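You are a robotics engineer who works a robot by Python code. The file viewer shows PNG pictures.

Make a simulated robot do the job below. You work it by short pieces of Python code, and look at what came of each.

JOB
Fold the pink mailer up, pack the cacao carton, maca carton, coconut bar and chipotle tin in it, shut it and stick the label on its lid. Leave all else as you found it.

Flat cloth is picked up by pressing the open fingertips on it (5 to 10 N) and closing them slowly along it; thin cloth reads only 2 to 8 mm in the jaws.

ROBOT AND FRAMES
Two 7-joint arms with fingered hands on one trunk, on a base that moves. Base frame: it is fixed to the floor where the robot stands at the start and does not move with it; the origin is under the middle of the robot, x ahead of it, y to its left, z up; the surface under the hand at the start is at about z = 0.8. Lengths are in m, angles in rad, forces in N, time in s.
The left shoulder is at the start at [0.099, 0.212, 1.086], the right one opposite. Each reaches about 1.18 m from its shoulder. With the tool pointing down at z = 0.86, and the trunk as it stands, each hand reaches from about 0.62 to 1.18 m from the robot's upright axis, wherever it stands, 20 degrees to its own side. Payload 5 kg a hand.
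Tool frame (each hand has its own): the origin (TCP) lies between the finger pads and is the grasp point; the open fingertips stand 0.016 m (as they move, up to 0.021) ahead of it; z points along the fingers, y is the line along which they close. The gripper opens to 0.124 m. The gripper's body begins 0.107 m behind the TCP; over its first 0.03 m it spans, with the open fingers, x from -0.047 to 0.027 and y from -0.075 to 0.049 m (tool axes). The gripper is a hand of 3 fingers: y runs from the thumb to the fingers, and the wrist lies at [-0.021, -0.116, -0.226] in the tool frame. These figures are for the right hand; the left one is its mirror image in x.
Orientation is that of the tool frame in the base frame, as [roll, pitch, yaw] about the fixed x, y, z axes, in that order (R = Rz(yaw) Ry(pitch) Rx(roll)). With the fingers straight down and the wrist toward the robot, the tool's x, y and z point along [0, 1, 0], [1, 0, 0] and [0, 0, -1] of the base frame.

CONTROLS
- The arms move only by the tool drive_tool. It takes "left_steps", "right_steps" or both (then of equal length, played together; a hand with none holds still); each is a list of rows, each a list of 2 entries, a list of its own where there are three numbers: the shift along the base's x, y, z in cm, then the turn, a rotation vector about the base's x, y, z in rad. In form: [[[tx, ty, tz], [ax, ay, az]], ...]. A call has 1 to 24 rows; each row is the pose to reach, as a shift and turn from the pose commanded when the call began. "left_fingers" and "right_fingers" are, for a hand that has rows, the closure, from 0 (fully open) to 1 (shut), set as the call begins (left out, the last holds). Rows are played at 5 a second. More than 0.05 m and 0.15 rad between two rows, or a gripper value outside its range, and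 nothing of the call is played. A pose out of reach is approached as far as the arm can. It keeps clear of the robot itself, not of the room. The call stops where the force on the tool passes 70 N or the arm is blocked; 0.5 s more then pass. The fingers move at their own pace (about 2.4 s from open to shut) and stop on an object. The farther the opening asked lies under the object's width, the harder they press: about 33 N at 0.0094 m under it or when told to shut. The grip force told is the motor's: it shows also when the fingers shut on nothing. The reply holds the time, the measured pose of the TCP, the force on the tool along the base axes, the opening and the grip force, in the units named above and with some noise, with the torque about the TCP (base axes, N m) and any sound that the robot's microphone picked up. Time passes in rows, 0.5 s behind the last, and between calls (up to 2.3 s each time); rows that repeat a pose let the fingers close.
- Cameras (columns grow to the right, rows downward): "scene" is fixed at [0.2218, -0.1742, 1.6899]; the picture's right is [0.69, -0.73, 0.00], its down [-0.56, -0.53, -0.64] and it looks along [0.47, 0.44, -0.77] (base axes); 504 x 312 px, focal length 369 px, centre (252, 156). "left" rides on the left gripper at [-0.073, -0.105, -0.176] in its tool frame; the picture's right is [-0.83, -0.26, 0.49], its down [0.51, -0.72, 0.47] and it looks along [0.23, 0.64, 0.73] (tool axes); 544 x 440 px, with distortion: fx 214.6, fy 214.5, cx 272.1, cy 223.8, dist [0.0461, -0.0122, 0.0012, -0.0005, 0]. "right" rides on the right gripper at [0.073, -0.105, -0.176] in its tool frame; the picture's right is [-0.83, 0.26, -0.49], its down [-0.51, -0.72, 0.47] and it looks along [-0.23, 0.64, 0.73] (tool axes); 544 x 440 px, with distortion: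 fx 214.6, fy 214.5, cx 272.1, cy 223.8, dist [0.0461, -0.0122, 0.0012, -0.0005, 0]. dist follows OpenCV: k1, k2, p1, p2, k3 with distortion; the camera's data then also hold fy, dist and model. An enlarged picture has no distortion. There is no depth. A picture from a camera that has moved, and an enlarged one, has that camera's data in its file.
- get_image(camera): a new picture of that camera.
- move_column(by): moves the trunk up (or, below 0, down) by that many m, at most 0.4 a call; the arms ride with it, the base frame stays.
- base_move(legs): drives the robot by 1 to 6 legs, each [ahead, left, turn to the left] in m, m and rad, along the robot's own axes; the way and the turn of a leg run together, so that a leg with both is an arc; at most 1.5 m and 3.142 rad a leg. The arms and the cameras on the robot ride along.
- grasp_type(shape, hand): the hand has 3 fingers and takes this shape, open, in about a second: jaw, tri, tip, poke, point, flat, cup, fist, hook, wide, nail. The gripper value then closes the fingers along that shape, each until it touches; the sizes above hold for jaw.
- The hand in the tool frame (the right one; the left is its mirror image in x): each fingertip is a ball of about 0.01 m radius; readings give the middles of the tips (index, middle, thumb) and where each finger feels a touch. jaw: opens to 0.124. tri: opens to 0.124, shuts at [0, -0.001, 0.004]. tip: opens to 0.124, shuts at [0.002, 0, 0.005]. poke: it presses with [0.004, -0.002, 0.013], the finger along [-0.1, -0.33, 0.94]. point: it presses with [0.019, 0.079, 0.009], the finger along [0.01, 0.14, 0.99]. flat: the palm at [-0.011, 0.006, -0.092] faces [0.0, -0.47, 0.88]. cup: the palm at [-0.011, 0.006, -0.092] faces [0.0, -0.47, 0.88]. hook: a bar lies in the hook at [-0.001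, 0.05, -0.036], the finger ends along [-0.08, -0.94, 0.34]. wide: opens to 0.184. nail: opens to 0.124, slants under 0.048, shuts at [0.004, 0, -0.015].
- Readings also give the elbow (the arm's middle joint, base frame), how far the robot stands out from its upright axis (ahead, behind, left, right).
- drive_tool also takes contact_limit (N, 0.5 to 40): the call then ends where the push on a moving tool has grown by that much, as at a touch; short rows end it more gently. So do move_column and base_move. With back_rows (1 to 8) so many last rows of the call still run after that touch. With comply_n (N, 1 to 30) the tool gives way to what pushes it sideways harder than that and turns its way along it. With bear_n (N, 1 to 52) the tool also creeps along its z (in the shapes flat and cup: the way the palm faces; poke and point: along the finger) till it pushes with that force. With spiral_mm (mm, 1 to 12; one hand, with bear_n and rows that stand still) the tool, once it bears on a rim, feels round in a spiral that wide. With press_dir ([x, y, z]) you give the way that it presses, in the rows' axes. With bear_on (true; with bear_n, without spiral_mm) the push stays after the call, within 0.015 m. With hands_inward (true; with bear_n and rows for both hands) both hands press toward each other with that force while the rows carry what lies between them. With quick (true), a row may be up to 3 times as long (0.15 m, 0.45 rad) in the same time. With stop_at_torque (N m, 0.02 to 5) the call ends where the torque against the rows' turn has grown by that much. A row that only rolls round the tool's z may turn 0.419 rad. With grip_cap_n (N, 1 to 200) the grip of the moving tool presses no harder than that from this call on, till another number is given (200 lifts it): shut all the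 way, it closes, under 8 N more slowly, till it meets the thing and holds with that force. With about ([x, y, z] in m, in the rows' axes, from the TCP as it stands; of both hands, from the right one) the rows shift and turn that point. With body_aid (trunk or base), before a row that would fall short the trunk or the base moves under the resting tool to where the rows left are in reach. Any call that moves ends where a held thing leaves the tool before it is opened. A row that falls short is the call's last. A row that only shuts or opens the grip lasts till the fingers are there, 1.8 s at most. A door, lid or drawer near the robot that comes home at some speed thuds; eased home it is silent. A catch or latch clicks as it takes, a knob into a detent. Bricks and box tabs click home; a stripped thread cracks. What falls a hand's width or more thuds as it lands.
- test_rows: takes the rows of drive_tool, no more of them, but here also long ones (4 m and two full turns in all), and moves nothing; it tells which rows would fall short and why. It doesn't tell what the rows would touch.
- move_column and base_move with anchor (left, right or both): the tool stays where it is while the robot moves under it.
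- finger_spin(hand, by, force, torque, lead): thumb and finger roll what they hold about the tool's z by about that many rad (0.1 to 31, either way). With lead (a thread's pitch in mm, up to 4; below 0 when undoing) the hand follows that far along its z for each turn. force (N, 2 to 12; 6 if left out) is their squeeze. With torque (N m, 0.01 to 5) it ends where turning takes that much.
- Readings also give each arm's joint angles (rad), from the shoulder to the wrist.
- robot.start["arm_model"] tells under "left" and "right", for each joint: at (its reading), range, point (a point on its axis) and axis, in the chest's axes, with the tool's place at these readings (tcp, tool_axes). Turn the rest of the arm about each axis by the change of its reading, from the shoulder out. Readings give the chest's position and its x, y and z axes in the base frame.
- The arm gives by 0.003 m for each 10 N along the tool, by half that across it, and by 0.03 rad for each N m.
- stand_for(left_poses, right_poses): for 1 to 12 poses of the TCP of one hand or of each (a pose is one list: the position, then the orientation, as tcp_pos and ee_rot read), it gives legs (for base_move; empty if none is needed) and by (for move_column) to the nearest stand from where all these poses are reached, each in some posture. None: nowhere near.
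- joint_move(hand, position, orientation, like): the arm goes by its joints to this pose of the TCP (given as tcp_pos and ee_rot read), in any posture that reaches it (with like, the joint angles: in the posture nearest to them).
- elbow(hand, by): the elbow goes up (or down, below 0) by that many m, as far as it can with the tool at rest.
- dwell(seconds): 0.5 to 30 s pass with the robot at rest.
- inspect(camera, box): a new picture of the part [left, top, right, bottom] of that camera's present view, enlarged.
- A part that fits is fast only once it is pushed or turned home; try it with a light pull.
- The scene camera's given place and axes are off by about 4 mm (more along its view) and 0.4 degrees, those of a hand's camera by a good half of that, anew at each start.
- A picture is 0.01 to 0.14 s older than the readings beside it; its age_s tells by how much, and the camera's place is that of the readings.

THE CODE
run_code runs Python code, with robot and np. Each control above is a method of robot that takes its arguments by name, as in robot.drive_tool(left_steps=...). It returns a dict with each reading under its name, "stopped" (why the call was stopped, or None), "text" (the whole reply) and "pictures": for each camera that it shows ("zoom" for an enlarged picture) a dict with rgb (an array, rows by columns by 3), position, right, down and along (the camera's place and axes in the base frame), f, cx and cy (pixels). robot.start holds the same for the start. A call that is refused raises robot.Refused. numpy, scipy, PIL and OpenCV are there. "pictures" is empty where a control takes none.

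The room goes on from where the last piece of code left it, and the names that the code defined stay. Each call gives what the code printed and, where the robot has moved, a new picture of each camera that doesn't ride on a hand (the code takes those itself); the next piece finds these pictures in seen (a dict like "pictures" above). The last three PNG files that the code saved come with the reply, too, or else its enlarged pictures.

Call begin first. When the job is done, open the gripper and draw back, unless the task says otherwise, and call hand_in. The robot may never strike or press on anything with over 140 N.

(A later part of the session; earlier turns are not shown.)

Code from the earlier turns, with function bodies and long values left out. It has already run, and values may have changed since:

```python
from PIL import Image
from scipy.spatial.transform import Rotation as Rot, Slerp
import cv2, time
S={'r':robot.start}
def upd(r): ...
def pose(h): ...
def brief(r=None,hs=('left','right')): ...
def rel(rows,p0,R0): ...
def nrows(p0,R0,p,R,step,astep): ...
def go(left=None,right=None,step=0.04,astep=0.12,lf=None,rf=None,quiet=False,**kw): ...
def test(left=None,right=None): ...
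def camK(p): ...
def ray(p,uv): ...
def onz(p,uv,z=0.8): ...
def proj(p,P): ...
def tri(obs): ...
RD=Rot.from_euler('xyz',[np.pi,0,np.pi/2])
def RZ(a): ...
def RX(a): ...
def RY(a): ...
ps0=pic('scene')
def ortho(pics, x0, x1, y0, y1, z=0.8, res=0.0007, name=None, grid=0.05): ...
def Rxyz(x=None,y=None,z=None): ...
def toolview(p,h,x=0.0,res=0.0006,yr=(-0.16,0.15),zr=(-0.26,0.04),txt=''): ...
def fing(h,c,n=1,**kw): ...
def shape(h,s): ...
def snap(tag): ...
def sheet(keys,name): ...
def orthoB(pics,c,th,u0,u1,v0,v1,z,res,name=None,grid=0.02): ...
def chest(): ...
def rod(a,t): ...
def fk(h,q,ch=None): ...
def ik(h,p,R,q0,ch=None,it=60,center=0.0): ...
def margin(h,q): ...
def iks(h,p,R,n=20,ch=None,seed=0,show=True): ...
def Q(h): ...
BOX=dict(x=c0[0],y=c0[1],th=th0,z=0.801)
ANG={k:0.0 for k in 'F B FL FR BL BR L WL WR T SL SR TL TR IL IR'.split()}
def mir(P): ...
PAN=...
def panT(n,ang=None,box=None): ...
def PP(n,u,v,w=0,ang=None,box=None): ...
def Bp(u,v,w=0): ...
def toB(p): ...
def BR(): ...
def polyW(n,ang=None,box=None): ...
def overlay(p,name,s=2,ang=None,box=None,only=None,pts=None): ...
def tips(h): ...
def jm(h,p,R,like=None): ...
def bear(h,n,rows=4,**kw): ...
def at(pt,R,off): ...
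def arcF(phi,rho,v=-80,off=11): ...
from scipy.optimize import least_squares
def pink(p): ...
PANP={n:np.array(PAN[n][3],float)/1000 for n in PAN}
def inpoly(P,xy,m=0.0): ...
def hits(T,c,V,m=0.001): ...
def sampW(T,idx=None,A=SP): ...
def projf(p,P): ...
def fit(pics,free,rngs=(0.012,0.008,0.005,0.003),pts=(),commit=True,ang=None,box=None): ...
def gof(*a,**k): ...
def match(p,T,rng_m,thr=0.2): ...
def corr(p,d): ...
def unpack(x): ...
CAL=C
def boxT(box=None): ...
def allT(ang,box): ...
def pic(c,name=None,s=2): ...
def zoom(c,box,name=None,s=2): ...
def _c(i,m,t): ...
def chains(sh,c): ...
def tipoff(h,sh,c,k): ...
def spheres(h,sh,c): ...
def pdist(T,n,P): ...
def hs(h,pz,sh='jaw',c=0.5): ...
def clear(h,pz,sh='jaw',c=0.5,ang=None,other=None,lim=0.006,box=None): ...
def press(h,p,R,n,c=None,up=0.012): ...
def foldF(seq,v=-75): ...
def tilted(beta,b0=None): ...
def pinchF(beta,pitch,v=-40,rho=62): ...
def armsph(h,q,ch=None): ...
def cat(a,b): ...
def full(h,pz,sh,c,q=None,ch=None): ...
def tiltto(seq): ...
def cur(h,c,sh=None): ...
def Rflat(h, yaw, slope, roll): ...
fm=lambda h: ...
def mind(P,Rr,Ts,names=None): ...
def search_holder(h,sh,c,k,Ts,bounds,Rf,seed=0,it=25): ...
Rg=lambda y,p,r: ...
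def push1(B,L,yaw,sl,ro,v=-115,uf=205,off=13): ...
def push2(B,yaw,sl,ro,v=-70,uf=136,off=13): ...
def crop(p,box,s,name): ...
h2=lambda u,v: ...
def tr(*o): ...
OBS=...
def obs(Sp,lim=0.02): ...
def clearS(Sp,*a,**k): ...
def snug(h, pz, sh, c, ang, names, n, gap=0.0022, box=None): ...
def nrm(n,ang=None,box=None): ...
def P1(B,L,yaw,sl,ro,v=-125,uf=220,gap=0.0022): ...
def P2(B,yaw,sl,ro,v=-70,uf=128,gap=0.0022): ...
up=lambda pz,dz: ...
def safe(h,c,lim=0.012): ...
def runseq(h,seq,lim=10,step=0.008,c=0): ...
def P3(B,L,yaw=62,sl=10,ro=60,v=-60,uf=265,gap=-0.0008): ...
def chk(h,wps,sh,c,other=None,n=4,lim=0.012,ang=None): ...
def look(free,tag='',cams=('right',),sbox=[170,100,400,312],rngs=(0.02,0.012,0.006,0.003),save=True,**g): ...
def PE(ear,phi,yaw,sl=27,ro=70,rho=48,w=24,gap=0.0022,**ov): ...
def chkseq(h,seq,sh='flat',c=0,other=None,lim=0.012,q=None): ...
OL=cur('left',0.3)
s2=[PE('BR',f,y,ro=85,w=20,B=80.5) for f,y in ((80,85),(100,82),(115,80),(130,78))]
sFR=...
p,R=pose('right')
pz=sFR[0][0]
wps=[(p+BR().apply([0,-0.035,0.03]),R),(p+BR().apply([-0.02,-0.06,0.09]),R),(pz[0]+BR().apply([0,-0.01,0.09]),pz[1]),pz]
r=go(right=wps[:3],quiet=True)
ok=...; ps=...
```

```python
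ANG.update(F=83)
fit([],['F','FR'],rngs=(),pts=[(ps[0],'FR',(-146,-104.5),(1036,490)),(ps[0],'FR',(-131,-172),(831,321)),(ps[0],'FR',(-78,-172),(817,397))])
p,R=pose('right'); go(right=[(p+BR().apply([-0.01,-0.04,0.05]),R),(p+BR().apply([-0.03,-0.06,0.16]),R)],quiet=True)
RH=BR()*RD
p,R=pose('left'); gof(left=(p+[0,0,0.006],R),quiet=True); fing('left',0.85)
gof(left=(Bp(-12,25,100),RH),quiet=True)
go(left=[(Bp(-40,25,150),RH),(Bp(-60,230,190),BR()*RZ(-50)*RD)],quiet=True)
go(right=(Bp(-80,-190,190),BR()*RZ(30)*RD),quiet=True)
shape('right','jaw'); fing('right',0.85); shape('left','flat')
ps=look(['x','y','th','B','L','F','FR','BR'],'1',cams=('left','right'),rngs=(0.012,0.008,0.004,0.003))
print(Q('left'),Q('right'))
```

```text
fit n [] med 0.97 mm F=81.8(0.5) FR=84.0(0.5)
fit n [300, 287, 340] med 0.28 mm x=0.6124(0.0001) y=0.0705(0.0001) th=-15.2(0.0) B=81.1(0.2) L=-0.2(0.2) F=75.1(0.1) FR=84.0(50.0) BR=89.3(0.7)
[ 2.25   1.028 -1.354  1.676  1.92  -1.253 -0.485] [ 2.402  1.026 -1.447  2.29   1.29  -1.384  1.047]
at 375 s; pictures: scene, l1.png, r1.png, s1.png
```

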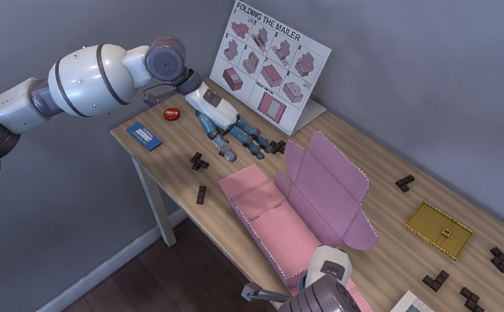

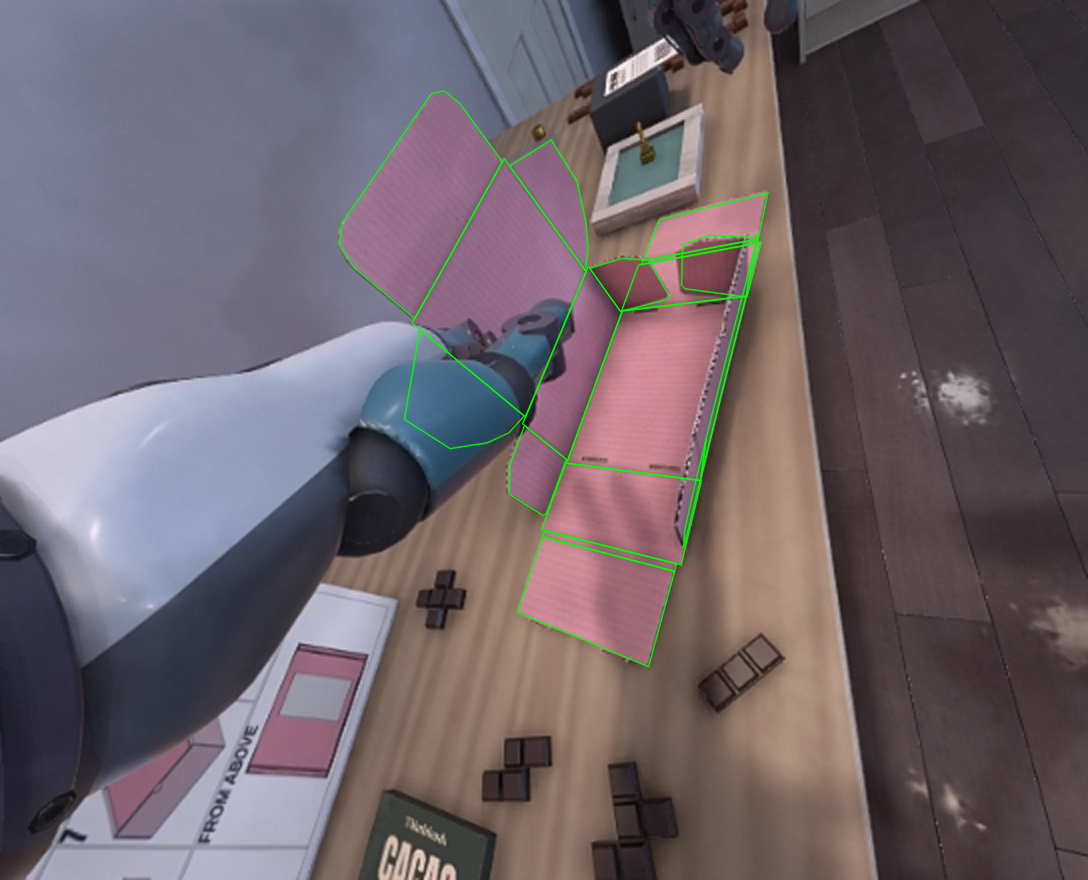

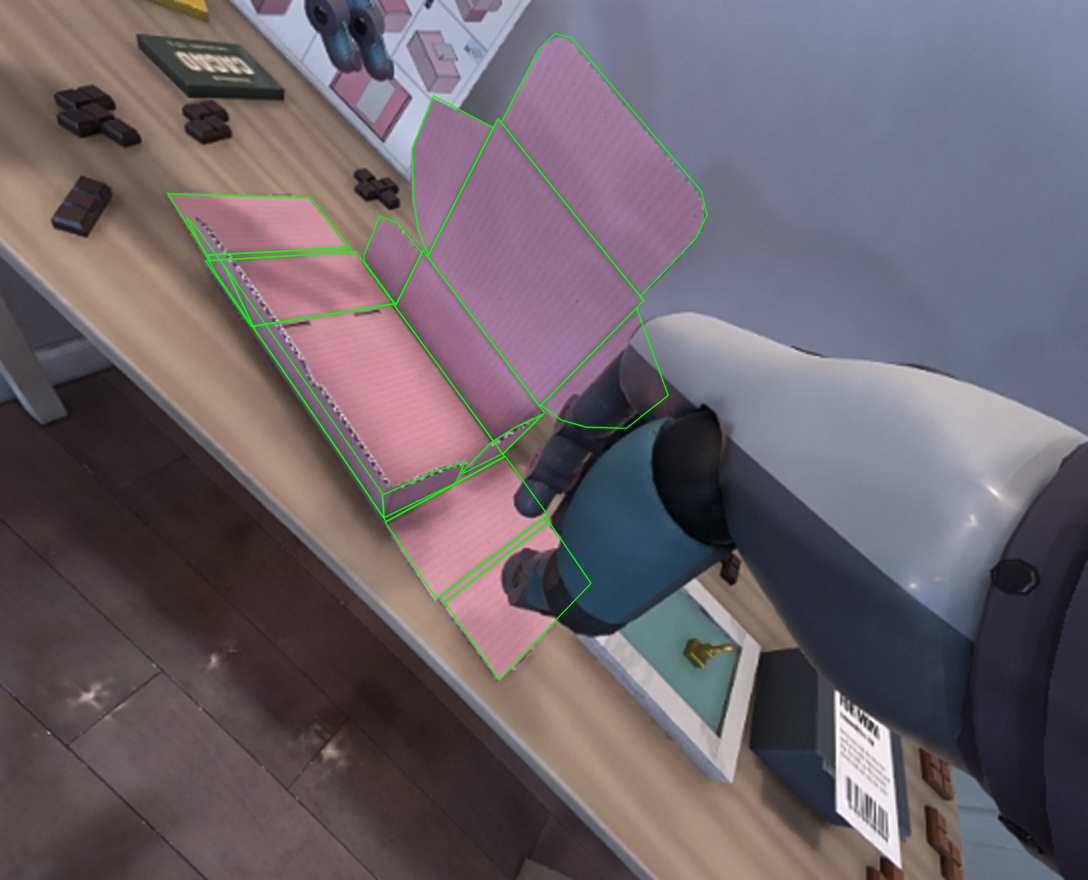

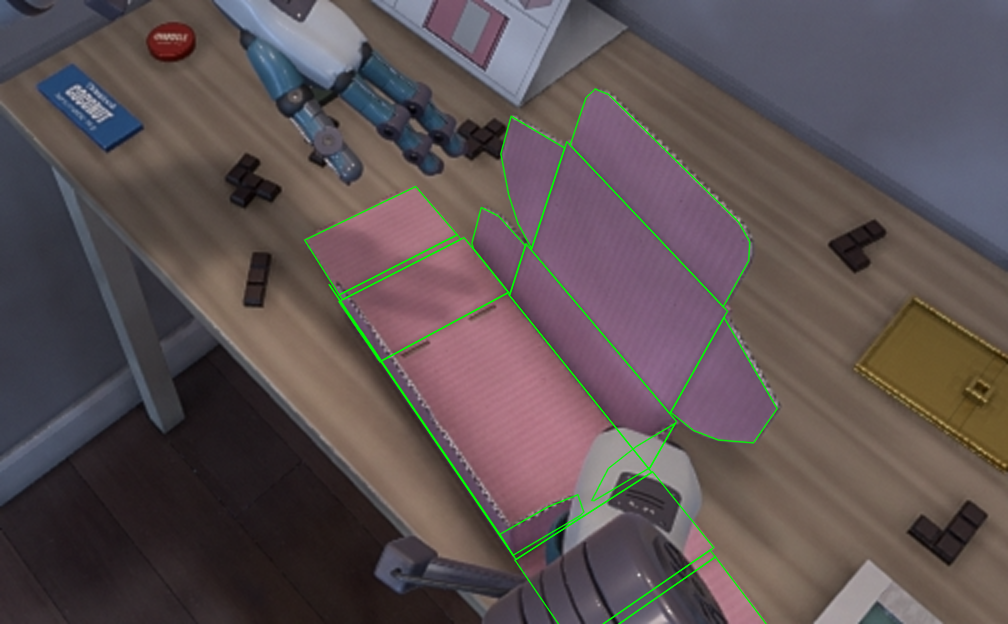

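```python
TH=0.0028
def faceT(T,c):
    out={}
    for n in PAN:
        M=T[n]; side=np.dot(c-M[:3,3],M[:3,2])
        if side<0: M=M.copy(); M[:3,3]=M[:3,3]-M[:3,2]*TH
        out[n]=M
    return out
def fit(pics,free,rngs=(0.012,0.008,0.005,0.003),pts=(),commit=True,ang=None,box=None,prior=0.02):
    ang=dict(ang or ANG); box=dict(box or BOX)
    for k in ('pitch','roll'): box.setdefault(k,0.0)
    sc=np.array([0.001 if k in 'xyz' else 0.005 if k=='s' else 1.0 for k in free])
    def setv(x):
        a=dict(ang);b=dict(box)
        for k,d in zip(free,x*sc):
            if k in a: a[k]+=d
            else: b[k]+=d
        return a,b
    x=np.zeros(len(free)); ms=[]
    for rg in ([None] if pts else [])+list(rngs):
        T=allT(*setv(x)); ms=[match(p,faceT(T,p['position']),rg) for p in pics] if rg else []
        def res(x):
            T=allT(*setv(x)); out=[x*prior]
            for p,(I,U,N,Wt) in zip(pics,ms):
                if len(I): out.append(np.sum((projf(p,sampW(faceT(T,p['position']))[I])-U)*N,1)*Wt)
            for p,n,uv,px in pts:
                w=(faceT(T,p['position'])[n]@np.array([uv[0]/1000,uv[1]/1000,0,1]))[:3]
                for _ in range(3): out.append((projf(p,w[None])[0]-(np.array(px)/2-0.25))*np.linalg.norm(w-p['position'])/p['f']*1000)
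            return np.concatenate(out)
        sol=least_squares(res,x,loss='cauchy' if rg else 'soft_l1',f_scale=rg*250 if rg else 3); x=sol.x
    a,b=setv(x)
    J=sol.jac; sd=np.sqrt(np.diag(np.linalg.pinv(J.T@J)))*sc
    print('fit n',[len(m[0]) for m in ms],'med %.2f mm'%np.median(np.abs(res(x)[len(x):])),' '.join('%s=%.*f(%.*f)'%(k,4 if k in 'xyzs' else 1,(a[k] if k in a else b[k]),4 if k in 'xyzs' else 1,s_) for k,s_ in zip(free,sd)))
    if commit: ANG.update(a); BOX.update(b)
    return a,b
def overlay(p,name,s=2,ang=None,box=None,only=None,pts=None,hide=True):
    im=cv2.resize(np.ascontiguousarray(p['rgb']),None,fx=s,fy=s,interpolation=cv2.INTER_CUBIC)
    c=np.array(p['position']); T=faceT(allT(ang or ANG,box or BOX),c)
    for n in (only or PAN):
        W=(np.c_[PANP[n],np.zeros(len(PANP[n])),np.ones(len(PANP[n]))]@T[n].T)[:,:3]
        for a,b in zip(W,np.roll(W,-1,0)):
            k=max(2,int(np.linalg.norm(b-a)/0.004)); seg=a+(b-a)*np.linspace(0,1,k)[:,None]
            uv=projf(p,seg); D=np.linalg.norm(seg-c,axis=1)
            vis=(hits(T,c,(seg-c)/D[:,None],m=-0.001)>D-0.006)&(uv[:,0]>-900)
            uv=(uv+0.5)*s-0.5
            for i in range(k-1):
                if vis[i] and vis[i+1] and i%2==0: cv2.line(im,tuple(np.round(uv[i]*8).astype(int)),tuple(np.round(uv[i+1]*8).astype(int)),(0,255,0),1,cv2.LINE_AA,3)
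    for q in (pts if pts is not None else []):
        uv=(proj(p,q)[0]+0.5)*s-0.5; cv2.circle(im,(int(uv[0]),int(uv[1])),4,(255,255,0),1)
    if name: Image.fromarray(im).save(name)
    return im
ANG['F']=82; fit(ps,['x','y','th','B','L','F','FR','BR','FL','BL'],rngs=(0.004,0.003))
RH=BR()*RD
wps=[(Bp(-40,-25,150),RH),(Bp(-15,-25,100),RH),(Bp(-5,-25,21),RH)]
chk('right',wps,'jaw',0.85,cur('left',0),n=2)
```

```text
fit n [283, 284, 281] med 0.41 mm x=0.6129(0.0001) y=0.0705(0.0001) th=-15.2(0.0) B=81.5(0.2) L=-0.6(0.3) F=79.1(0.5) FR=59.5(20.1) BR=89.0(0.7) FL=0.9(0.3) BL=0.1(0.3)
[ -61. -108.  171.] hands i0-iT 205  #  m0.33
[-40. -25. 150.] hands cam-tT 119  #  m0.31
[-27. -25. 125.] hands cam-tT 101  #  m0.34
[-15. -25. 100.] hands cam-tT 86  #  m0.38
[-10. -25.  61.] hands cam-tT 80  #  m0.41
[ -5. -25.  21.] floor:iT 5 | table:iT 8 | hands cam-tT 88  #  m0.45
at 375 s; pictures: none, as the robot has not moved
```

```python
ANG.update(FR=84,F=81,FL=0,BL=0,BR=88)
go(left=(Bp(0,330,160),Rflat('left',-85,27,70)),quiet=True)
go(right=wps[:2],quiet=True)
go(right=wps[2],step=0.012,contact_limit=3,quiet=True)
fing('right',0.42)
press('right',Bp(-5,-25,17),RH,18,up=0.003)
ps=look(['x','y','th','B','L','F'],'1',cams=('left','right'),rngs=(0.008,0.004,0.003),save=False)
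OR=cur('right',0.42); Bq,Fq=83,84
sBL=[PE('BL',0,104,ro=80,w=20,gap=0.012)]+[PE('BL',f,y,ro=80,w=20,B=Bq) for f,y in ((10,103),(25,100),(40,95),(60,90),(80,85),(100,82),(115,80),(131,78))]
sFL=[PE('FL',0,70,gap=0.012,w=22,BL=88)]+[PE('FL',f,y,w=22,F=Fq,BL=88) for f,y in ((10,71),(25,74),(40,78),(60,82),(80,86),(100,88),(115,90),(134,90))]
print(Q('left'),S['r']['left_elbow'])
chkseq('left',sBL,other=OR);chkseq('left',sFL,other=OR)
```

```text
t 387.9 stopped: None
  right [0.6022, 0.0482, 0.8187] [-3.14, -0.004, 1.302] F [0.1, -1.4, 18.6] w 0.0729 g 0.1
   * left_mean force: [0.12, 0.06, -0.06]
   * right_mean force: [0.01, -0.99, 13.82]
   * right_still pressing with: 18
   * right_touch: [[0.0137, 0.0492, 0.0164], [-0.012, 0.0442, 0.0162], [0.0042, -0.0529, 0.016]]
   * right joints allow a turn about the tool's z of: [1.92, -4.363]
fit n [191, 179, 174] med 0.59 mm x=0.6137(0.0001) y=0.0699(0.0001) th=-15.2(0.0) B=82.2(0.2) L=-1.4(0.2) F=80.1(0.1)
[ 2.269  0.482 -1.836  0.353  2.669 -2.011 -0.681] [0.39, 0.4522, 1.1073]
   !! ik left 0.063
{} table:mT 7 | hands iT-i1 157  # board:wr -58 m0.03
   !! ik left 0.048
{'B': 83, 'BL': 10} BL:iT 2 | table:mT 10 | hands iT-i0 155  # board:wr -36 m0.03
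   !! ik left 0.029
{'B': 83, 'BL': 25} BL:iT 2 | SL:mT 9 | table:mT 12 | hands iT-i0 155  # board:wr -10 m0.03
{'B': 83, 'BL': 40} BL:iT 2 | SL:mT 11 | hands iT-i0 151  #  m0.03
{'B': 83, 'BL': 60} BL:iT 2 | hands iT-i0 141  #  m0.03
{'B': 83, 'BL': 80} BL:iT 2 | hands iT-i0 125  #  m0.03
{'B': 83, 'BL': 100} BL:iT 2 | hands iT-i0 106  #  m0.03
{'B': 83, 'BL': 115} BL:mT 2 | hands iT-i0 92  #  m0.03
{'B': 83, 'BL': 131} BL:mT 2 | hands iT-i0 78  #  m0.03
{'BL': 88} table:mT 10 | hands tT-cam 124  #  m0.21
{'F': 84, 'FL': 10, 'BL': 88} FL:mT 2 | SL:mT 11 | hands tT-cam 122  #  m0.20
{'F': 84, 'FL': 25, 'BL': 88} FL:mT 2 | SL:mT 12 | hands tT-cam 122  #  m0.19
{'F': 84, 'FL': 40, 'BL': 88} FL:mT 2 | hands tT-cam 121  #  m0.18
{'F': 84, 'FL': 60, 'BL': 88} FL:mT 2 | hands tT-cam 117  #  m0.17
{'F': 84, 'FL': 80, 'BL': 88} FL:iT 2 | hands tT-cam 111  #  m0.17
{'F': 84, 'FL': 100, 'BL': 88} FL:iT 2 | hands tT-cam 104  #  m0.17
{'F': 84, 'FL': 115, 'BL': 88} FL:iT 2 | hands tT-cam 97  #  m0.18
{'F': 84, 'FL': 134, 'BL': 88} FL:iT 2 | hands tT-cam 87  #  m0.18
at 388 s; pictures: scene, 426_zoom.png
```

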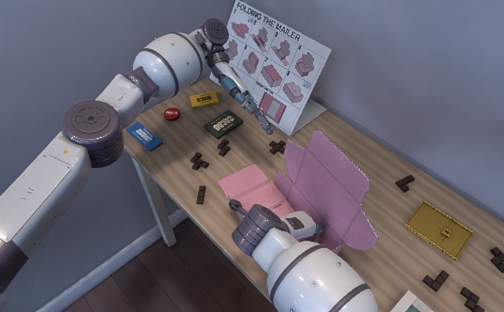

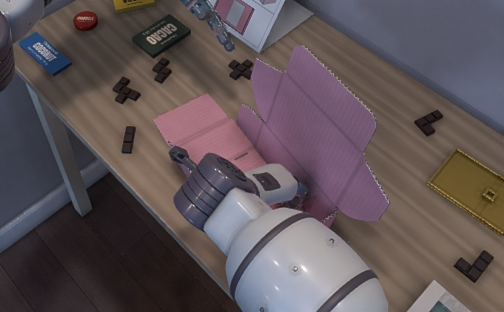

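```python
p0=corr(ps0,CAL['scene'])
print(onz(p0,[(95,276),(163,235),(130,255)],0.0))
print(onz(p0,[(111,131),(209,77),(240,272),(503,229)],0.8))
def chest_after(ahead,left,turn):
    cp,cR=chest(); x,y,th=S['r']['robot x, y, heading']; o=np.array([x,y,0])
    Rz=Rot.from_euler('z',turn).as_matrix(); d=Rot.from_euler('z',th+turn/2).apply([ahead,left,0])
    return (o+d+Rz@(cp-o),Rz@cR)
ch=chest_after(0.03,0.08,-0.2)
sBL=[PE('BL',0,93,ro=80,w=20,gap=0.012,rho=52)]+[PE('BL',f,y,ro=80,w=20,B=Bq,rho=r_) for f,y,r_ in ((10,93,52),(25,92,50),(40,90,48),(60,88,48),(80,85,48),(100,82,48),(115,80,48),(131,78,48))]
q=np.array([2.0,0.6,-1.4,1.0,2.5,-1.6,-0.4])
for pz,a in sBL+sFL:
    Sp,q=full('left',pz,'flat',0,q,ch); print(a['BL'],a['FL'],clearS(Sp,a,OR,lim=0.01),np.round(q,2),np.round(fk('left',q,ch)[2][[3,5]],2).tolist())
print(ik('right',*pose('right'),Q('right'),ch=ch,center=0.1))
```

```text
[[0.209  0.8359 0.    ]
 [0.5613 0.7721 0.    ]
 [0.3834 0.8038 0.    ]]
[[ 0.5205  0.7602  0.8   ]
 [ 0.9406  0.7327  0.8   ]
 [ 0.4665  0.1024  0.8   ]
 [ 1.0387 -0.3335  0.8   ]]
0 0 table:mT 7 | hands iT-i1 159  # board:wr -10 [ 1.99  0.8  -1.46  0.91  2.51 -1.78 -0.29] [[0.43, 0.56, 1.01], [0.86, 0.46, 0.96]]
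10 0 BL:iT 2 | table:mT 10 | hands iT-i0 158  # board:wr 8 [ 1.98  0.85 -1.46  1.    2.51 -1.75 -0.27] [[0.42, 0.58, 1.02], [0.84, 0.47, 0.96]]
25 0 BL:iT 2 | SL:mT 9 | hands iT-i0 156  #  [ 1.98  0.91 -1.45  1.09  2.52 -1.71 -0.25] [[0.4, 0.6, 1.02], [0.83, 0.47, 0.96]]
40 0 BL:iT 2 | hands iT-i0 150  #  [ 1.96  0.97 -1.45  1.19  2.53 -1.64 -0.2 ] [[0.39, 0.62, 1.02], [0.8, 0.48, 0.96]]
60 0 BL:iT 2 | hands iT-i0 141  #  [ 1.95  1.03 -1.45  1.32  2.54 -1.56 -0.16] [[0.37, 0.65, 1.02], [0.77, 0.48, 0.97]]
80 0 BL:iT 2 | hands iT-i0 125  #  [ 1.94  1.08 -1.44  1.44  2.54 -1.45 -0.1 ] [[0.35, 0.67, 1.02], [0.74, 0.47, 0.97]]
100 0 BL:iT 2 | hands iT-i0 106  #  [ 1.93  1.11 -1.45  1.54  2.54 -1.35 -0.05] [[0.34, 0.68, 1.03], [0.71, 0.45, 0.97]]
115 0 BL:mT 2 | hands iT-i0 92  #  [ 1.93  1.12 -1.45  1.58  2.54 -1.28 -0.01] [[0.33, 0.68, 1.03], [0.7, 0.44, 0.97]]
131 0 BL:mT 2 | hands iT-i0 78  #  [ 1.93  1.12 -1.45  1.62  2.53 -1.22  0.02] [[0.33, 0.68, 1.02], [0.69, 0.43, 0.97]]
88 0 table:mT 10 | hands tT-cam 124  #  [ 1.83  1.49 -1.45  1.95  2.52 -1.07 -0.16] [[0.19, 0.77, 1.06], [0.55, 0.53, 0.96]]
88 10 FL:mT 2 | hands tT-cam 122  #  [ 1.85  1.44 -1.44  1.89  2.51 -1.11 -0.16] [[0.21, 0.76, 1.06], [0.57, 0.52, 0.97]]
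88 25 FL:mT 2 | hands tT-cam 122  #  [ 1.86  1.39 -1.43  1.82  2.51 -1.18 -0.18] [[0.23, 0.75, 1.05], [0.6, 0.52, 0.97]]
88 40 FL:mT 2 | hands tT-cam 121  #  [ 1.87  1.33 -1.43  1.75  2.51 -1.26 -0.2 ] [[0.26, 0.73, 1.04], [0.63, 0.51, 0.97]]
88 60 FL:mT 2 | hands tT-cam 117  #  [ 1.89  1.26 -1.42  1.67  2.5  -1.33 -0.22] [[0.28, 0.72, 1.03], [0.66, 0.5, 0.97]]
88 80 FL:iT 2 | hands tT-cam 111  #  [ 1.9   1.19 -1.42  1.61  2.49 -1.4  -0.24] [[0.31, 0.7, 1.03], [0.69, 0.48, 0.97]]
88 100 FL:iT 2 | hands tT-cam 104  #  [ 1.91  1.15 -1.42  1.59  2.49 -1.42 -0.25] [[0.32, 0.69, 1.03], [0.7, 0.46, 0.97]]
88 115 FL:iT 2 | hands tT-cam 97  #  [ 1.92  1.12 -1.42  1.57  2.48 -1.44 -0.25] [[0.33, 0.68, 1.02], [0.71, 0.44, 0.97]]
88 134 FL:iT 2 | hands tT-cam 87  #  [ 1.92  1.12 -1.43  1.6   2.48 -1.42 -0.24] [[0.33, 0.68, 1.02], [0.7, 0.43, 0.97]]
(array([ 2.1724,  0.4559, -1.6295,  1.9772,  0.8751, -1.5375,  1.6249]), np.float64(1.35780785544056e-05))
at 388 s; pictures: none, as the robot has not moved
```

```python
pL0=corr(robot.start['pictures']['scene'],CAL['scene'])
# board top corners: ray meets plane through the foot line; use the rectangle's right angle
f0=onz(p0,[(209.5,78)],0.8)[0]; f1=onz(p0,[(290.5,136)],0.8)[0]; c,v=ray(p0,[(332,49)]); v=v[0]; e=(f0-f1)/np.linalg.norm(f0-f1)
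t=np.dot(f1-c,e)/np.dot(v,e); top=c+v*t; print(f0,f1,top)
OBS['lwall']=((-1,0.79,0),(1.2,1.2,2))
OBS['board']=((0.905,0.30,0.8),(1.05,0.76,0.86)); OBS['board2']=((0.925,0.29,0.86),(1.05,0.76,0.93)); OBS['board3']=((0.95,0.29,0.93),(1.05,0.76,1.12))
q=Q('left')
for pz,a in sFL:
    q,e=ik('left',*pz,q,center=0.1); Sp,q=full('left',pz,'flat',0,q); print(a['FL'],clearS(Sp,dict(a,BL=0),OR,lim=0.01),np.round(q,2),np.round(fk('left',q)[2][[3,5]],2).tolist())
print(clearS(cur('left',0)))
```

```text
[0.9378 0.7267 0.8   ] [0.9135 0.3054 0.8   ] [1.0631 0.2968 1.0636]
0 table:mT 10 | hands tT-cam 124  #  [ 1.89  1.2  -1.43  1.68  2.49 -1.27 -0.19] [[0.14, 0.7, 1.03], [0.55, 0.53, 0.96]]
10 FL:mT 2 | hands tT-cam 122  #  [ 1.71  1.13 -1.16  1.62  2.39 -1.37 -0.12] [[0.16, 0.68, 0.99], [0.57, 0.52, 0.97]]
25 FL:mT 2 | hands tT-cam 122  #  [ 1.62  1.04 -1.    1.54  2.31 -1.49 -0.1 ] [[0.18, 0.66, 0.96], [0.6, 0.52, 0.97]]
40 FL:mT 2 | hands tT-cam 121  #  [ 1.62  0.96 -0.93  1.45  2.26 -1.6  -0.11] [[0.21, 0.64, 0.94], [0.63, 0.51, 0.97]]
60 FL:mT 2 | hands tT-cam 117  #  [ 1.66  0.89 -0.94  1.36  2.24 -1.69 -0.15] [[0.24, 0.62, 0.94], [0.66, 0.5, 0.97]]
80 FL:iT 2 | hands tT-cam 111  #  [ 1.71  0.83 -0.99  1.29  2.24 -1.74 -0.19] [[0.26, 0.6, 0.94], [0.69, 0.48, 0.97]]
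100 FL:iT 2 | hands tT-cam 104  #  [ 1.74  0.8  -1.03  1.27  2.24 -1.75 -0.21] [[0.27, 0.58, 0.94], [0.7, 0.46, 0.97]]
115 FL:iT 2 | hands tT-cam 97  #  [ 1.77  0.78 -1.06  1.25  2.25 -1.76 -0.23] [[0.28, 0.58, 0.95], [0.71, 0.44, 0.97]]
134 FL:iT 2 | hands tT-cam 87  #  [ 1.76  0.78 -1.06  1.29  2.25 -1.74 -0.21] [[0.28, 0.58, 0.95], [0.7, 0.43, 0.97]]
  #
at 388 s; pictures: none, as the robot has not moved
```

```python
OBS['board2']=((0.94,0.29,0.86),(1.05,0.76,0.93)); OBS['board3']=((0.98,0.29,0.93),(1.07,0.76,1.08))
sFL=[PE('FL',0,72,gap=0.012,w=22)]+[PE('FL',f,y,w=22,F=Fq) for f,y in ((10,73),(25,75),(40,78),(60,82),(80,85),(100,87),(115,88),(134,88))]
pz=sFL[0][0]
r=go(left=[(pz[0]+BR().apply([0,0.02,0.11]),pz[1])],quiet=True); print(r['stopped'],r['left_elbow'],clearS(cur('left',0),lim=0.03))
ok=runseq('left',sFL,lim=6); print(S['r']['left_elbow'])
if ok:
    pr=pic('right'); overlay(pr,'r1.png',ang=dict(ANG,FL=134,F=82))
    ok=runseq('left',[PE('FL',f,y,w=22,F=82,gap=g) for f,y,g in ((110,87,0.002),(90,86,0.002),(70,84,0.01))],lim=6)
    ps=look(['F','B'],'2',cams=('right',),FL=87,rngs=(0.004,0.003))
```

```text
None [0.1502, 0.6948, 1.0933]   # 
{} None [0.2, 0.1, -0.4] None other [0.4, -1.4, 17.4]  []
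{'F': 84, 'FL': 10} None [-0.4, 0.4, 0.5] [None, [0.0158, 0.1379, -0.0281], None] other [1.9, -0.8, 17.8]  []
{'F': 84, 'FL': 25} None [-1.5, 1.1, 0.1] [None, [0.0089, 0.1409, -0.0211], None] other [1.6, -1.6, 17.9]  []
{'F': 84, 'FL': 40} None [-1.4, 0.9, -0.2] [None, [0.0092, 0.1402, -0.0215], None] other [1.5, 0.1, 17.8]  []
{'F': 84, 'FL': 60} None [0.1, -0.2, -0.3] [None, [0.0095, 0.143, -0.0237], None] other [1.7, -0.8, 17.9]  []
{'F': 84, 'FL': 80} None [0.4, 0.3, 0.9] [None, [0.0092, 0.1417, -0.0219], None] other [1.4, -0.5, 18.0]  []
{'F': 84, 'FL': 100} None [0.6, 0.6, -0.3] [[-0.0221, 0.1292, -0.0272], None, None] other [1.4, -2.1, 17.5]  []
{'F': 84, 'FL': 115} None [0.0, 1.4, 0.4] [[-0.0227, 0.1289, -0.0292], None, None] other [0.4, -0.3, 18.3]  []
{'F': 84, 'FL': 134} None [0.1, 0.8, 0.3] [[-0.021, 0.1218, -0.0248], None, None] other [0.6, 0.0, 17.8]  []
[0.2875, 0.5972, 1.0432]
{'F': 82, 'FL': 110} None [-1.1, 0.5, 0.5] [[-0.0225, 0.1292, -0.0285], None, None] other [0.8, -0.6, 17.3]  []
{'F': 82, 'FL': 90} None [0.0, -0.9, 0.0] None other [0.4, -0.2, 17.1]  []
{'F': 82, 'FL': 70} None [0.6, -0.3, -0.1] None other [0.2, 0.3, 18.3]  []
fit n [168, 164] med 0.44 mm F=79.6(0.1) B=82.3(0.0)
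at 405 s; pictures: scene, r1.png, r2.png, s2.png
```

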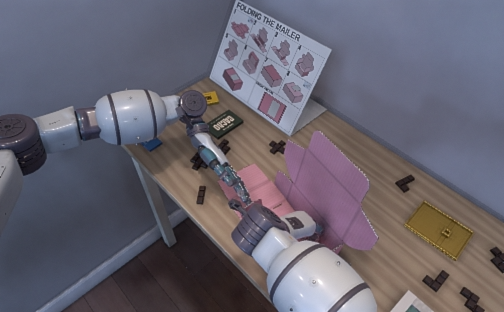

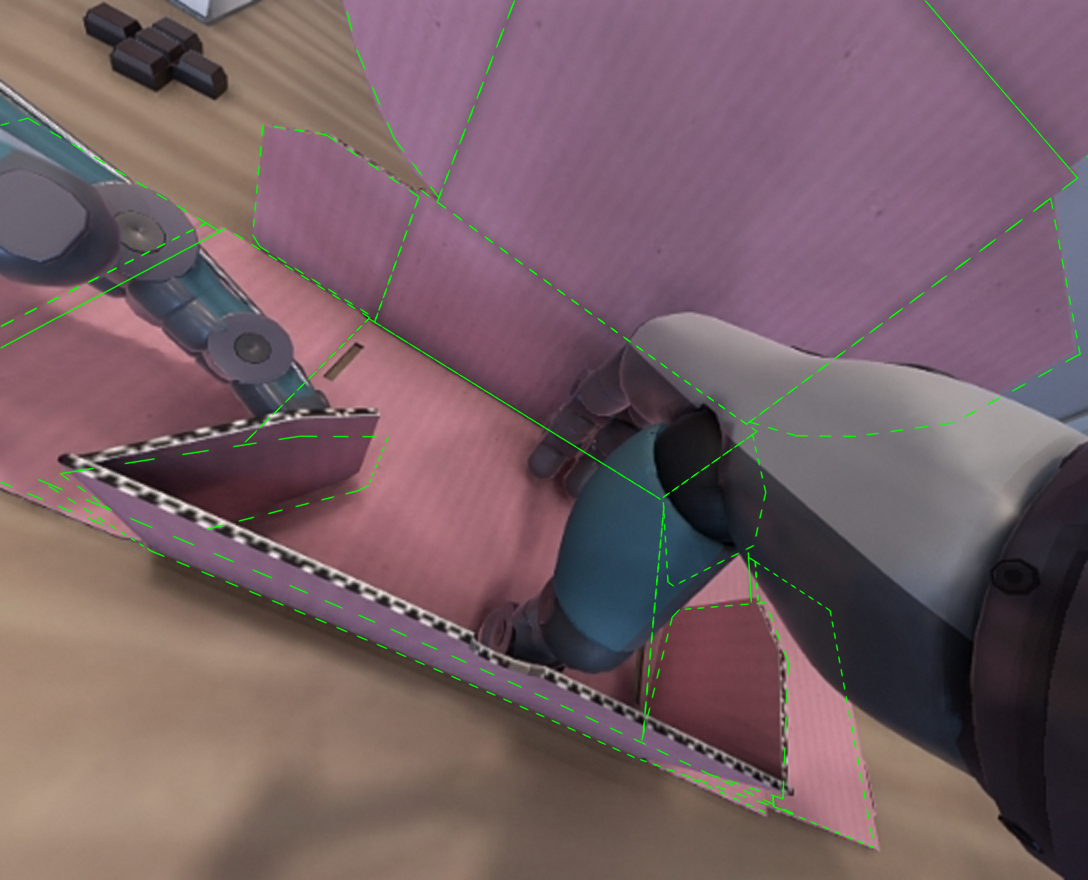

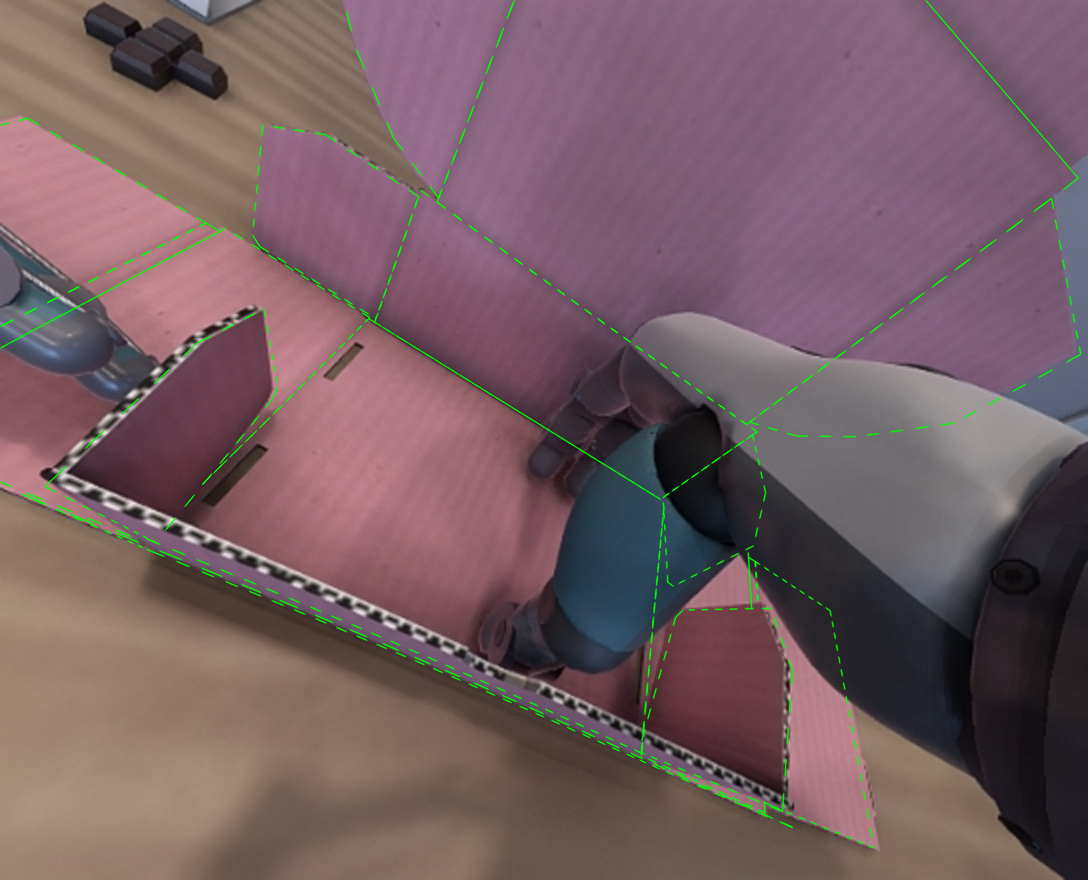

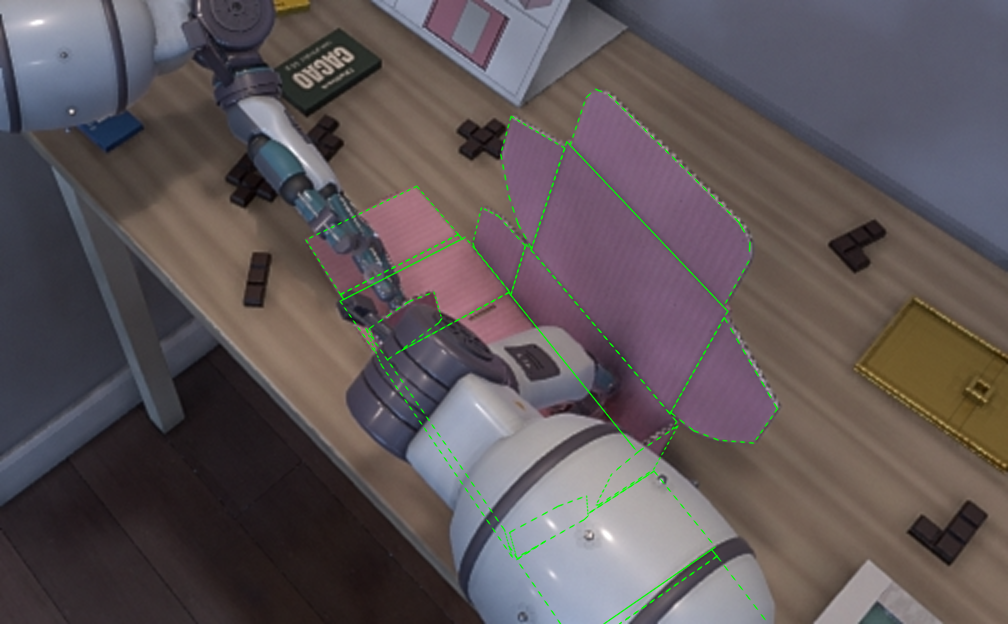

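```python
p,R=pose('left'); go(left=(p+BR().apply([0.01,0.06,0.04]),R),quiet=True)
ch=chest_after(0.07,0.01,-0.12)
print(ik('right',*pose('right'),Q('right'),ch=ch,center=0.1))
r=upd(robot.base_move(legs=[[0.07,0.01,-0.12]],anchor='both')); brief(r); print(r['robot x, y, heading'],Q('left'),Q('right'),r['left_elbow'])
ps=look(['x','y','th','F','B'],'2',cams=('right',),rngs=(0.006,0.004,0.003),save=False)
OR=cur('right',0.42)
sBL=[PE('BL',0,96,ro=80,w=20,gap=0.012,rho=52)]+[PE('BL',f,y,ro=80,w=20,B=Bq,rho=r_) for f,y,r_ in ((10,95,52),(25,93,50),(40,90,48),(60,88,48),(80,85,48),(100,82,48),(115,80,48),(131,78,48))]
chkseq('left',sBL,other=OR)
pz=sBL[0][0]; wps=[(pz[0]+BR().apply([0,0.05,0.03]),pz[1]),pz]
chk('left',wps,'flat',0,OR,n=3)
```

```text
(array([ 2.1995,  0.4175, -1.6722,  2.0421,  0.8953, -1.6171,  1.7896]), np.float64(1.7712422408539586e-05))
t 408.1 stopped: None
  left [0.56, 0.3729, 0.892] [-2.819, 0.998, 0.735] F [-1.2, 0.1, -0.2] w 0.0 g 0.0
  right [0.6021, 0.0486, 0.8183] [-3.142, -0.001, 1.304] F [0.1, -1.2, 16.6] w 0.0707 g 0.8
   * right_still pressing with: 18
   * right_touch: [[0.0133, 0.0475, 0.0157], [-0.0121, 0.0434, 0.0157], [0.0048, -0.0526, 0.015]]
[-0.083, 0.0531, -0.115] [ 2.115  1.248 -1.63   1.496  2.58  -1.576 -0.37 ] [ 2.208  0.415 -1.681  2.044  0.897 -1.618  1.798] [0.2805, 0.6716, 1.0705]
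fit n [182, 158] med 0.46 mm x=0.6133(0.0001) y=0.0702(0.0002) th=-15.2(0.0) F=79.7(0.1) B=82.2(0.1)
{} table:mT 7 | hands iT-i0 159  # board2:wr 12 m0.15
{'B': 83, 'BL': 10} BL:iT 2 | table:mT 10 | hands iT-i0 158  #  m0.20
{'B': 83, 'BL': 25} BL:iT 2 | SL:mT 9 | table:mT 12 | hands iT-i0 155  #  m0.26
{'B': 83, 'BL': 40} BL:iT 2 | SL:mT 11 | hands iT-i0 150  #  m0.25
{'B': 83, 'BL': 60} BL:iT 2 | hands iT-i0 140  #  m0.24
{'B': 83, 'BL': 80} BL:iT 2 | hands iT-i0 125  #  m0.24
{'B': 83, 'BL': 100} BL:iT 2 | hands iT-i0 105  #  m0.24
{'B': 83, 'BL': 115} BL:mT 2 | hands iT-i0 91  #  m0.24
{'B': 83, 'BL': 131} BL:mT 2 | hands iT-i0 77  #  m0.25
[-79. 283.  87.] hands tT-cam 184  #  m0.28
[-29. 289.  85.] hands iT-palm 197  #  m0.19
[ 22. 295.  83.] hands iT-i0 207  # board2:wr 19 m0.03
[ 22. 278.  73.] hands iT-i0 191  # board2:wr 15 m0.07
[ 22. 261.  63.] BL:iT 11 | hands iT-i0 175  # board2:wr 13 m0.12
[ 22. 245.  53.] table:mT 7 | hands iT-i0 159  # board2:wr 12 m0.16
at 408 s; pictures: scene, 448_zoom.png
```

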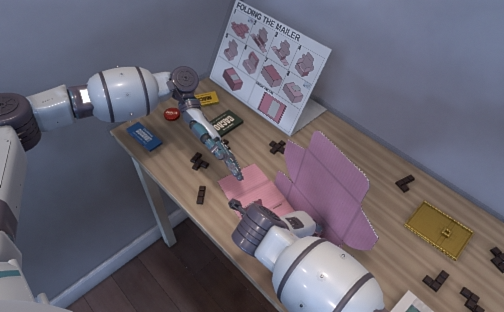

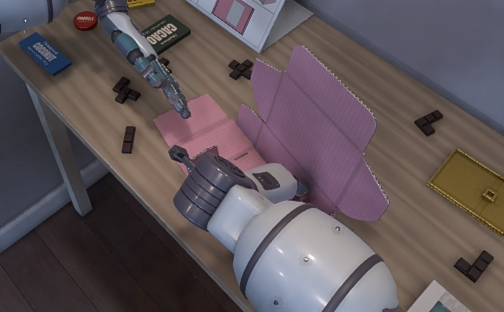

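```python
sBL[0]=PE('BL',0,94,ro=80,w=22,gap=0.009,rho=52)
pz=sBL[0][0]; wps=[(pz[0]+BR().apply([0,0.045,0.015]),pz[1])]
r=go(left=wps,quiet=True,step=0.02); print(r['stopped'],[l for l in r['text'].split('\n') if 'reach' in l],Q('left'))
ok=runseq('left',sBL,lim=6); print(S['r']['left_elbow'])
if ok:
    ok=runseq('left',[PE('BL',f,y,w=20,ro=80,B=82,gap=g) for f,y,g in ((110,80,0.002),(90,83,0.002),(70,85,0.01))],lim=6)
    ps=look(['x','y','th','F','B'],'2',cams=('right',),BL=87,rngs=(0.004,0.003))
```

```text
None [] [ 2.096  0.787 -1.656  0.803  2.588 -1.916 -0.438]
{} None [1.0, 0.1, -0.1] None other [0.4, -0.9, 18.1]  []
{'B': 83, 'BL': 10} None [0.7, 0.3, -0.8] None other [0.7, -0.1, 18.4]  []
{'B': 83, 'BL': 25} None [0.9, -0.2, 0.2] [[-0.0191, 0.116, -0.0237], None, None] other [-0.5, -1.5, 19.6]  []
{'B': 83, 'BL': 40} None [0.6, -0.1, 0.6] [[-0.0192, 0.1184, -0.023], None, None] other [-1.3, -1.3, 17.8]  []
{'B': 83, 'BL': 60} None [1.1, 1.0, -0.2] [[-0.02, 0.1193, -0.0222], None, None] other [-0.7, -2.2, 17.3]  []
{'B': 83, 'BL': 80} None [1.0, 0.2, 0.5] [[-0.0225, 0.1302, -0.0289], None, None] other [-0.5, -1.9, 17.1]  []
{'B': 83, 'BL': 100} None [0.6, 2.1, -0.2] [[-0.0234, 0.1291, -0.0281], None, None] other [-1.5, -1.7, 16.9]  []
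{'B': 83, 'BL': 115} None [0.3, 1.0, 0.2] [None, [0.0103, 0.141, -0.0217], None] other [1.0, 0.0, 20.1]  []
{'B': 83, 'BL': 131} None [0.1, 1.1, -0.5] [None, [0.0093, 0.1427, -0.024], None] other [-0.4, -0.1, 19.6]  []
[0.3169, 0.6442, 1.0567]
{'B': 82, 'BL': 110} None [-1.8, 0.6, -0.1] [None, [0.0089, 0.1427, -0.0231], None] other [0.1, -0.3, 19.0]  []
{'B': 82, 'BL': 90} None [-0.4, -0.5, -0.7] None other [0.2, -0.8, 18.8]  []
{'B': 82, 'BL': 70} None [0.6, -0.1, 0.1] None other [0.8, 0.1, 18.7]  []
fit n [145, 137] med 0.66 mm x=0.6126(0.0002) y=0.0698(0.0003) th=-15.3(0.0) F=80.0(0.2) B=85.5(0.1)
at 424 s; pictures: scene, r2.png, s2.png
```

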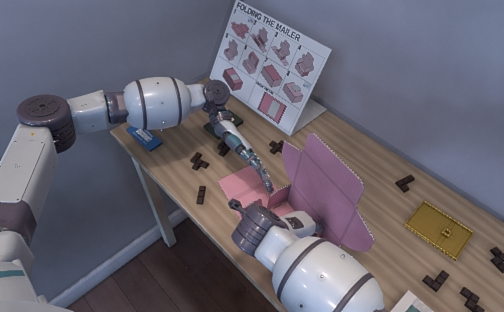

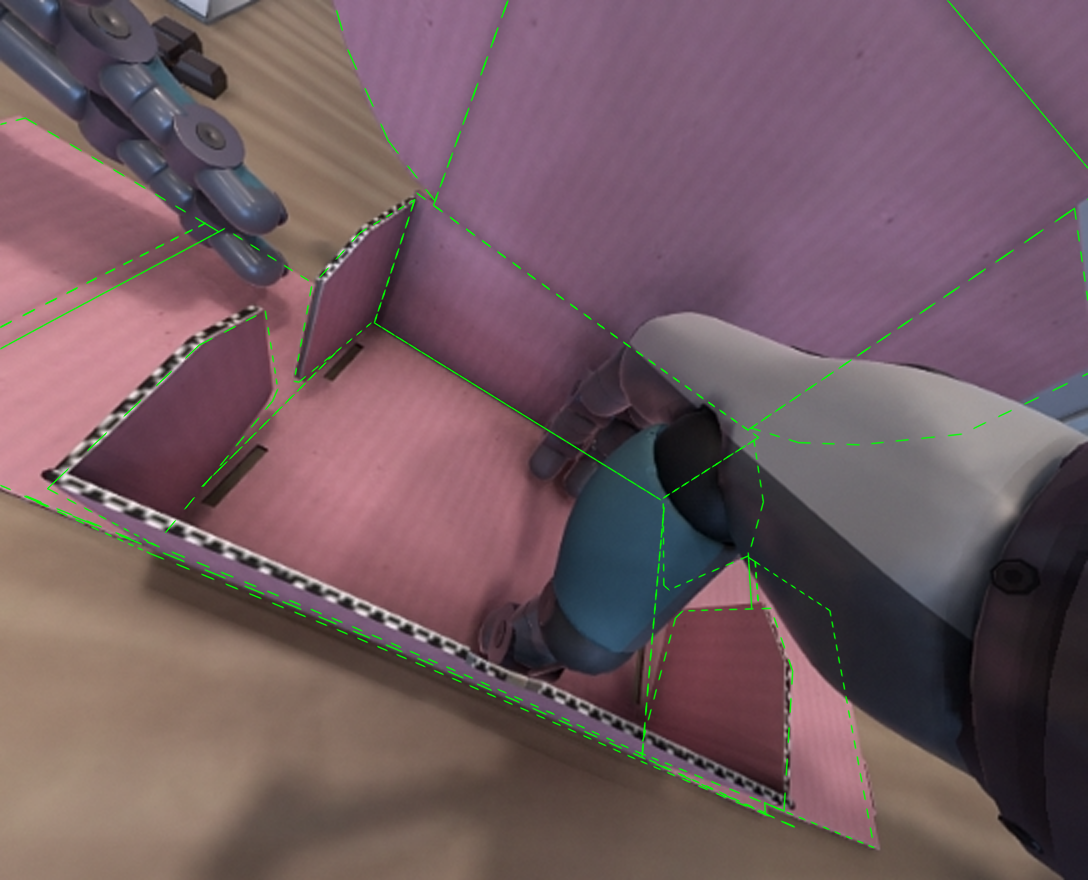

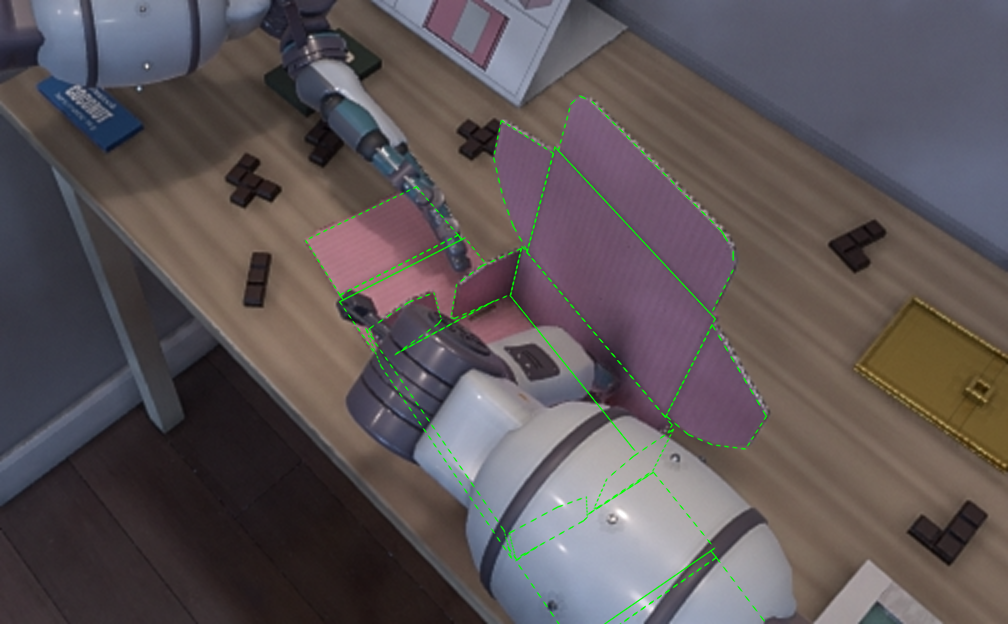

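```python
p,R=pose('left'); go(left=(p+BR().apply([0,0.07,0.07]),R),quiet=True)
def Rside(h,pitch,yaw=90): return BR()*RZ(yaw if h=='right' else -yaw)*RY(-pitch)*RD
Rn=Rside('left',25,88)
go(left=(Bp(0,290,130),Rn),quiet=True)
shape('left','nail'); r=fing('left',0.5); print(r['left_fingertips'],Q('left'),r['left_elbow'])
nail=np.array(r['left_fingertips'][2])+[0,-0.0002,0.0138]
chk('left',[at(Bp(0,281,8),Rn,nail)],'nail',0.5,OR,n=2)
go(left=at(Bp(0,281,10),Rn,nail),step=0.02,quiet=True)
r=go(left=at(Bp(0,281,-8),Rn,nail),step=0.002,contact_limit=2)
p,R=pose('left'); print(toB(p+R.apply(nail)),[toB(t) for t in tips('left')])
pl=pic('left'); uv=proj(pl,p+R.apply(nail))[0]; z=zoom('left',[uv[0]-50,uv[1]-50,uv[0]+50,uv[1]+40],'zl.png')
pr=pic('right'); uv=proj(pr,p+R.apply(nail))[0]; print(uv)
```

```text
[[-0.0008, 0.0397, -0.0031], [0.0129, -0.0038, -0.0568], [0.0006, -0.0403, -0.004]] [ 2.058  1.122 -1.354  1.326  2.566 -1.534 -1.473] [0.3264, 0.6392, 1.0571]
[  1. 269.  82.] hands i0-cam 185  #  m0.30
[  1. 249.  34.] hands i0-cam 183  # chocL:tT -8 m0.31
t 435.0 stopped: stopped in row 9 (left hand): the force on the tool changed by as much as was asked; the commanded pose now lies on the row's line, as far along as the tool got
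  left [0.6786, 0.3107, 0.8249] [2.707, -0.002, -0.232] F [-0.3, 1.3, 0.8] w 0.0623 g 0.1
   * left_touch: [-, -, [0.0046, -0.042, 0.0092]]
   * right_still pressing with: 18
   * right_touch: [[0.0127, 0.0468, 0.0157], [-0.0116, 0.0432, 0.0166], [0.0057, -0.0529, 0.0151]]
   * left joints allow a turn about the tool's z of: [1.745, -4.189]
   * stopped in row 9 (left hand): the force on the tool changed by as much as was asked; the commanded pose now lies on the row's line, as far along as the tool got
[ -0.2202 281.0032  -3.0248] [array([  0.5901, 214.0133,  42.2144]), array([ 12.0393, 276.1991,  72.4833]), array([ -1.4675, 287.6484,   9.0091])]
[-94.1954  76.729 ]
at 435 s; pictures: scene, zl.png
```

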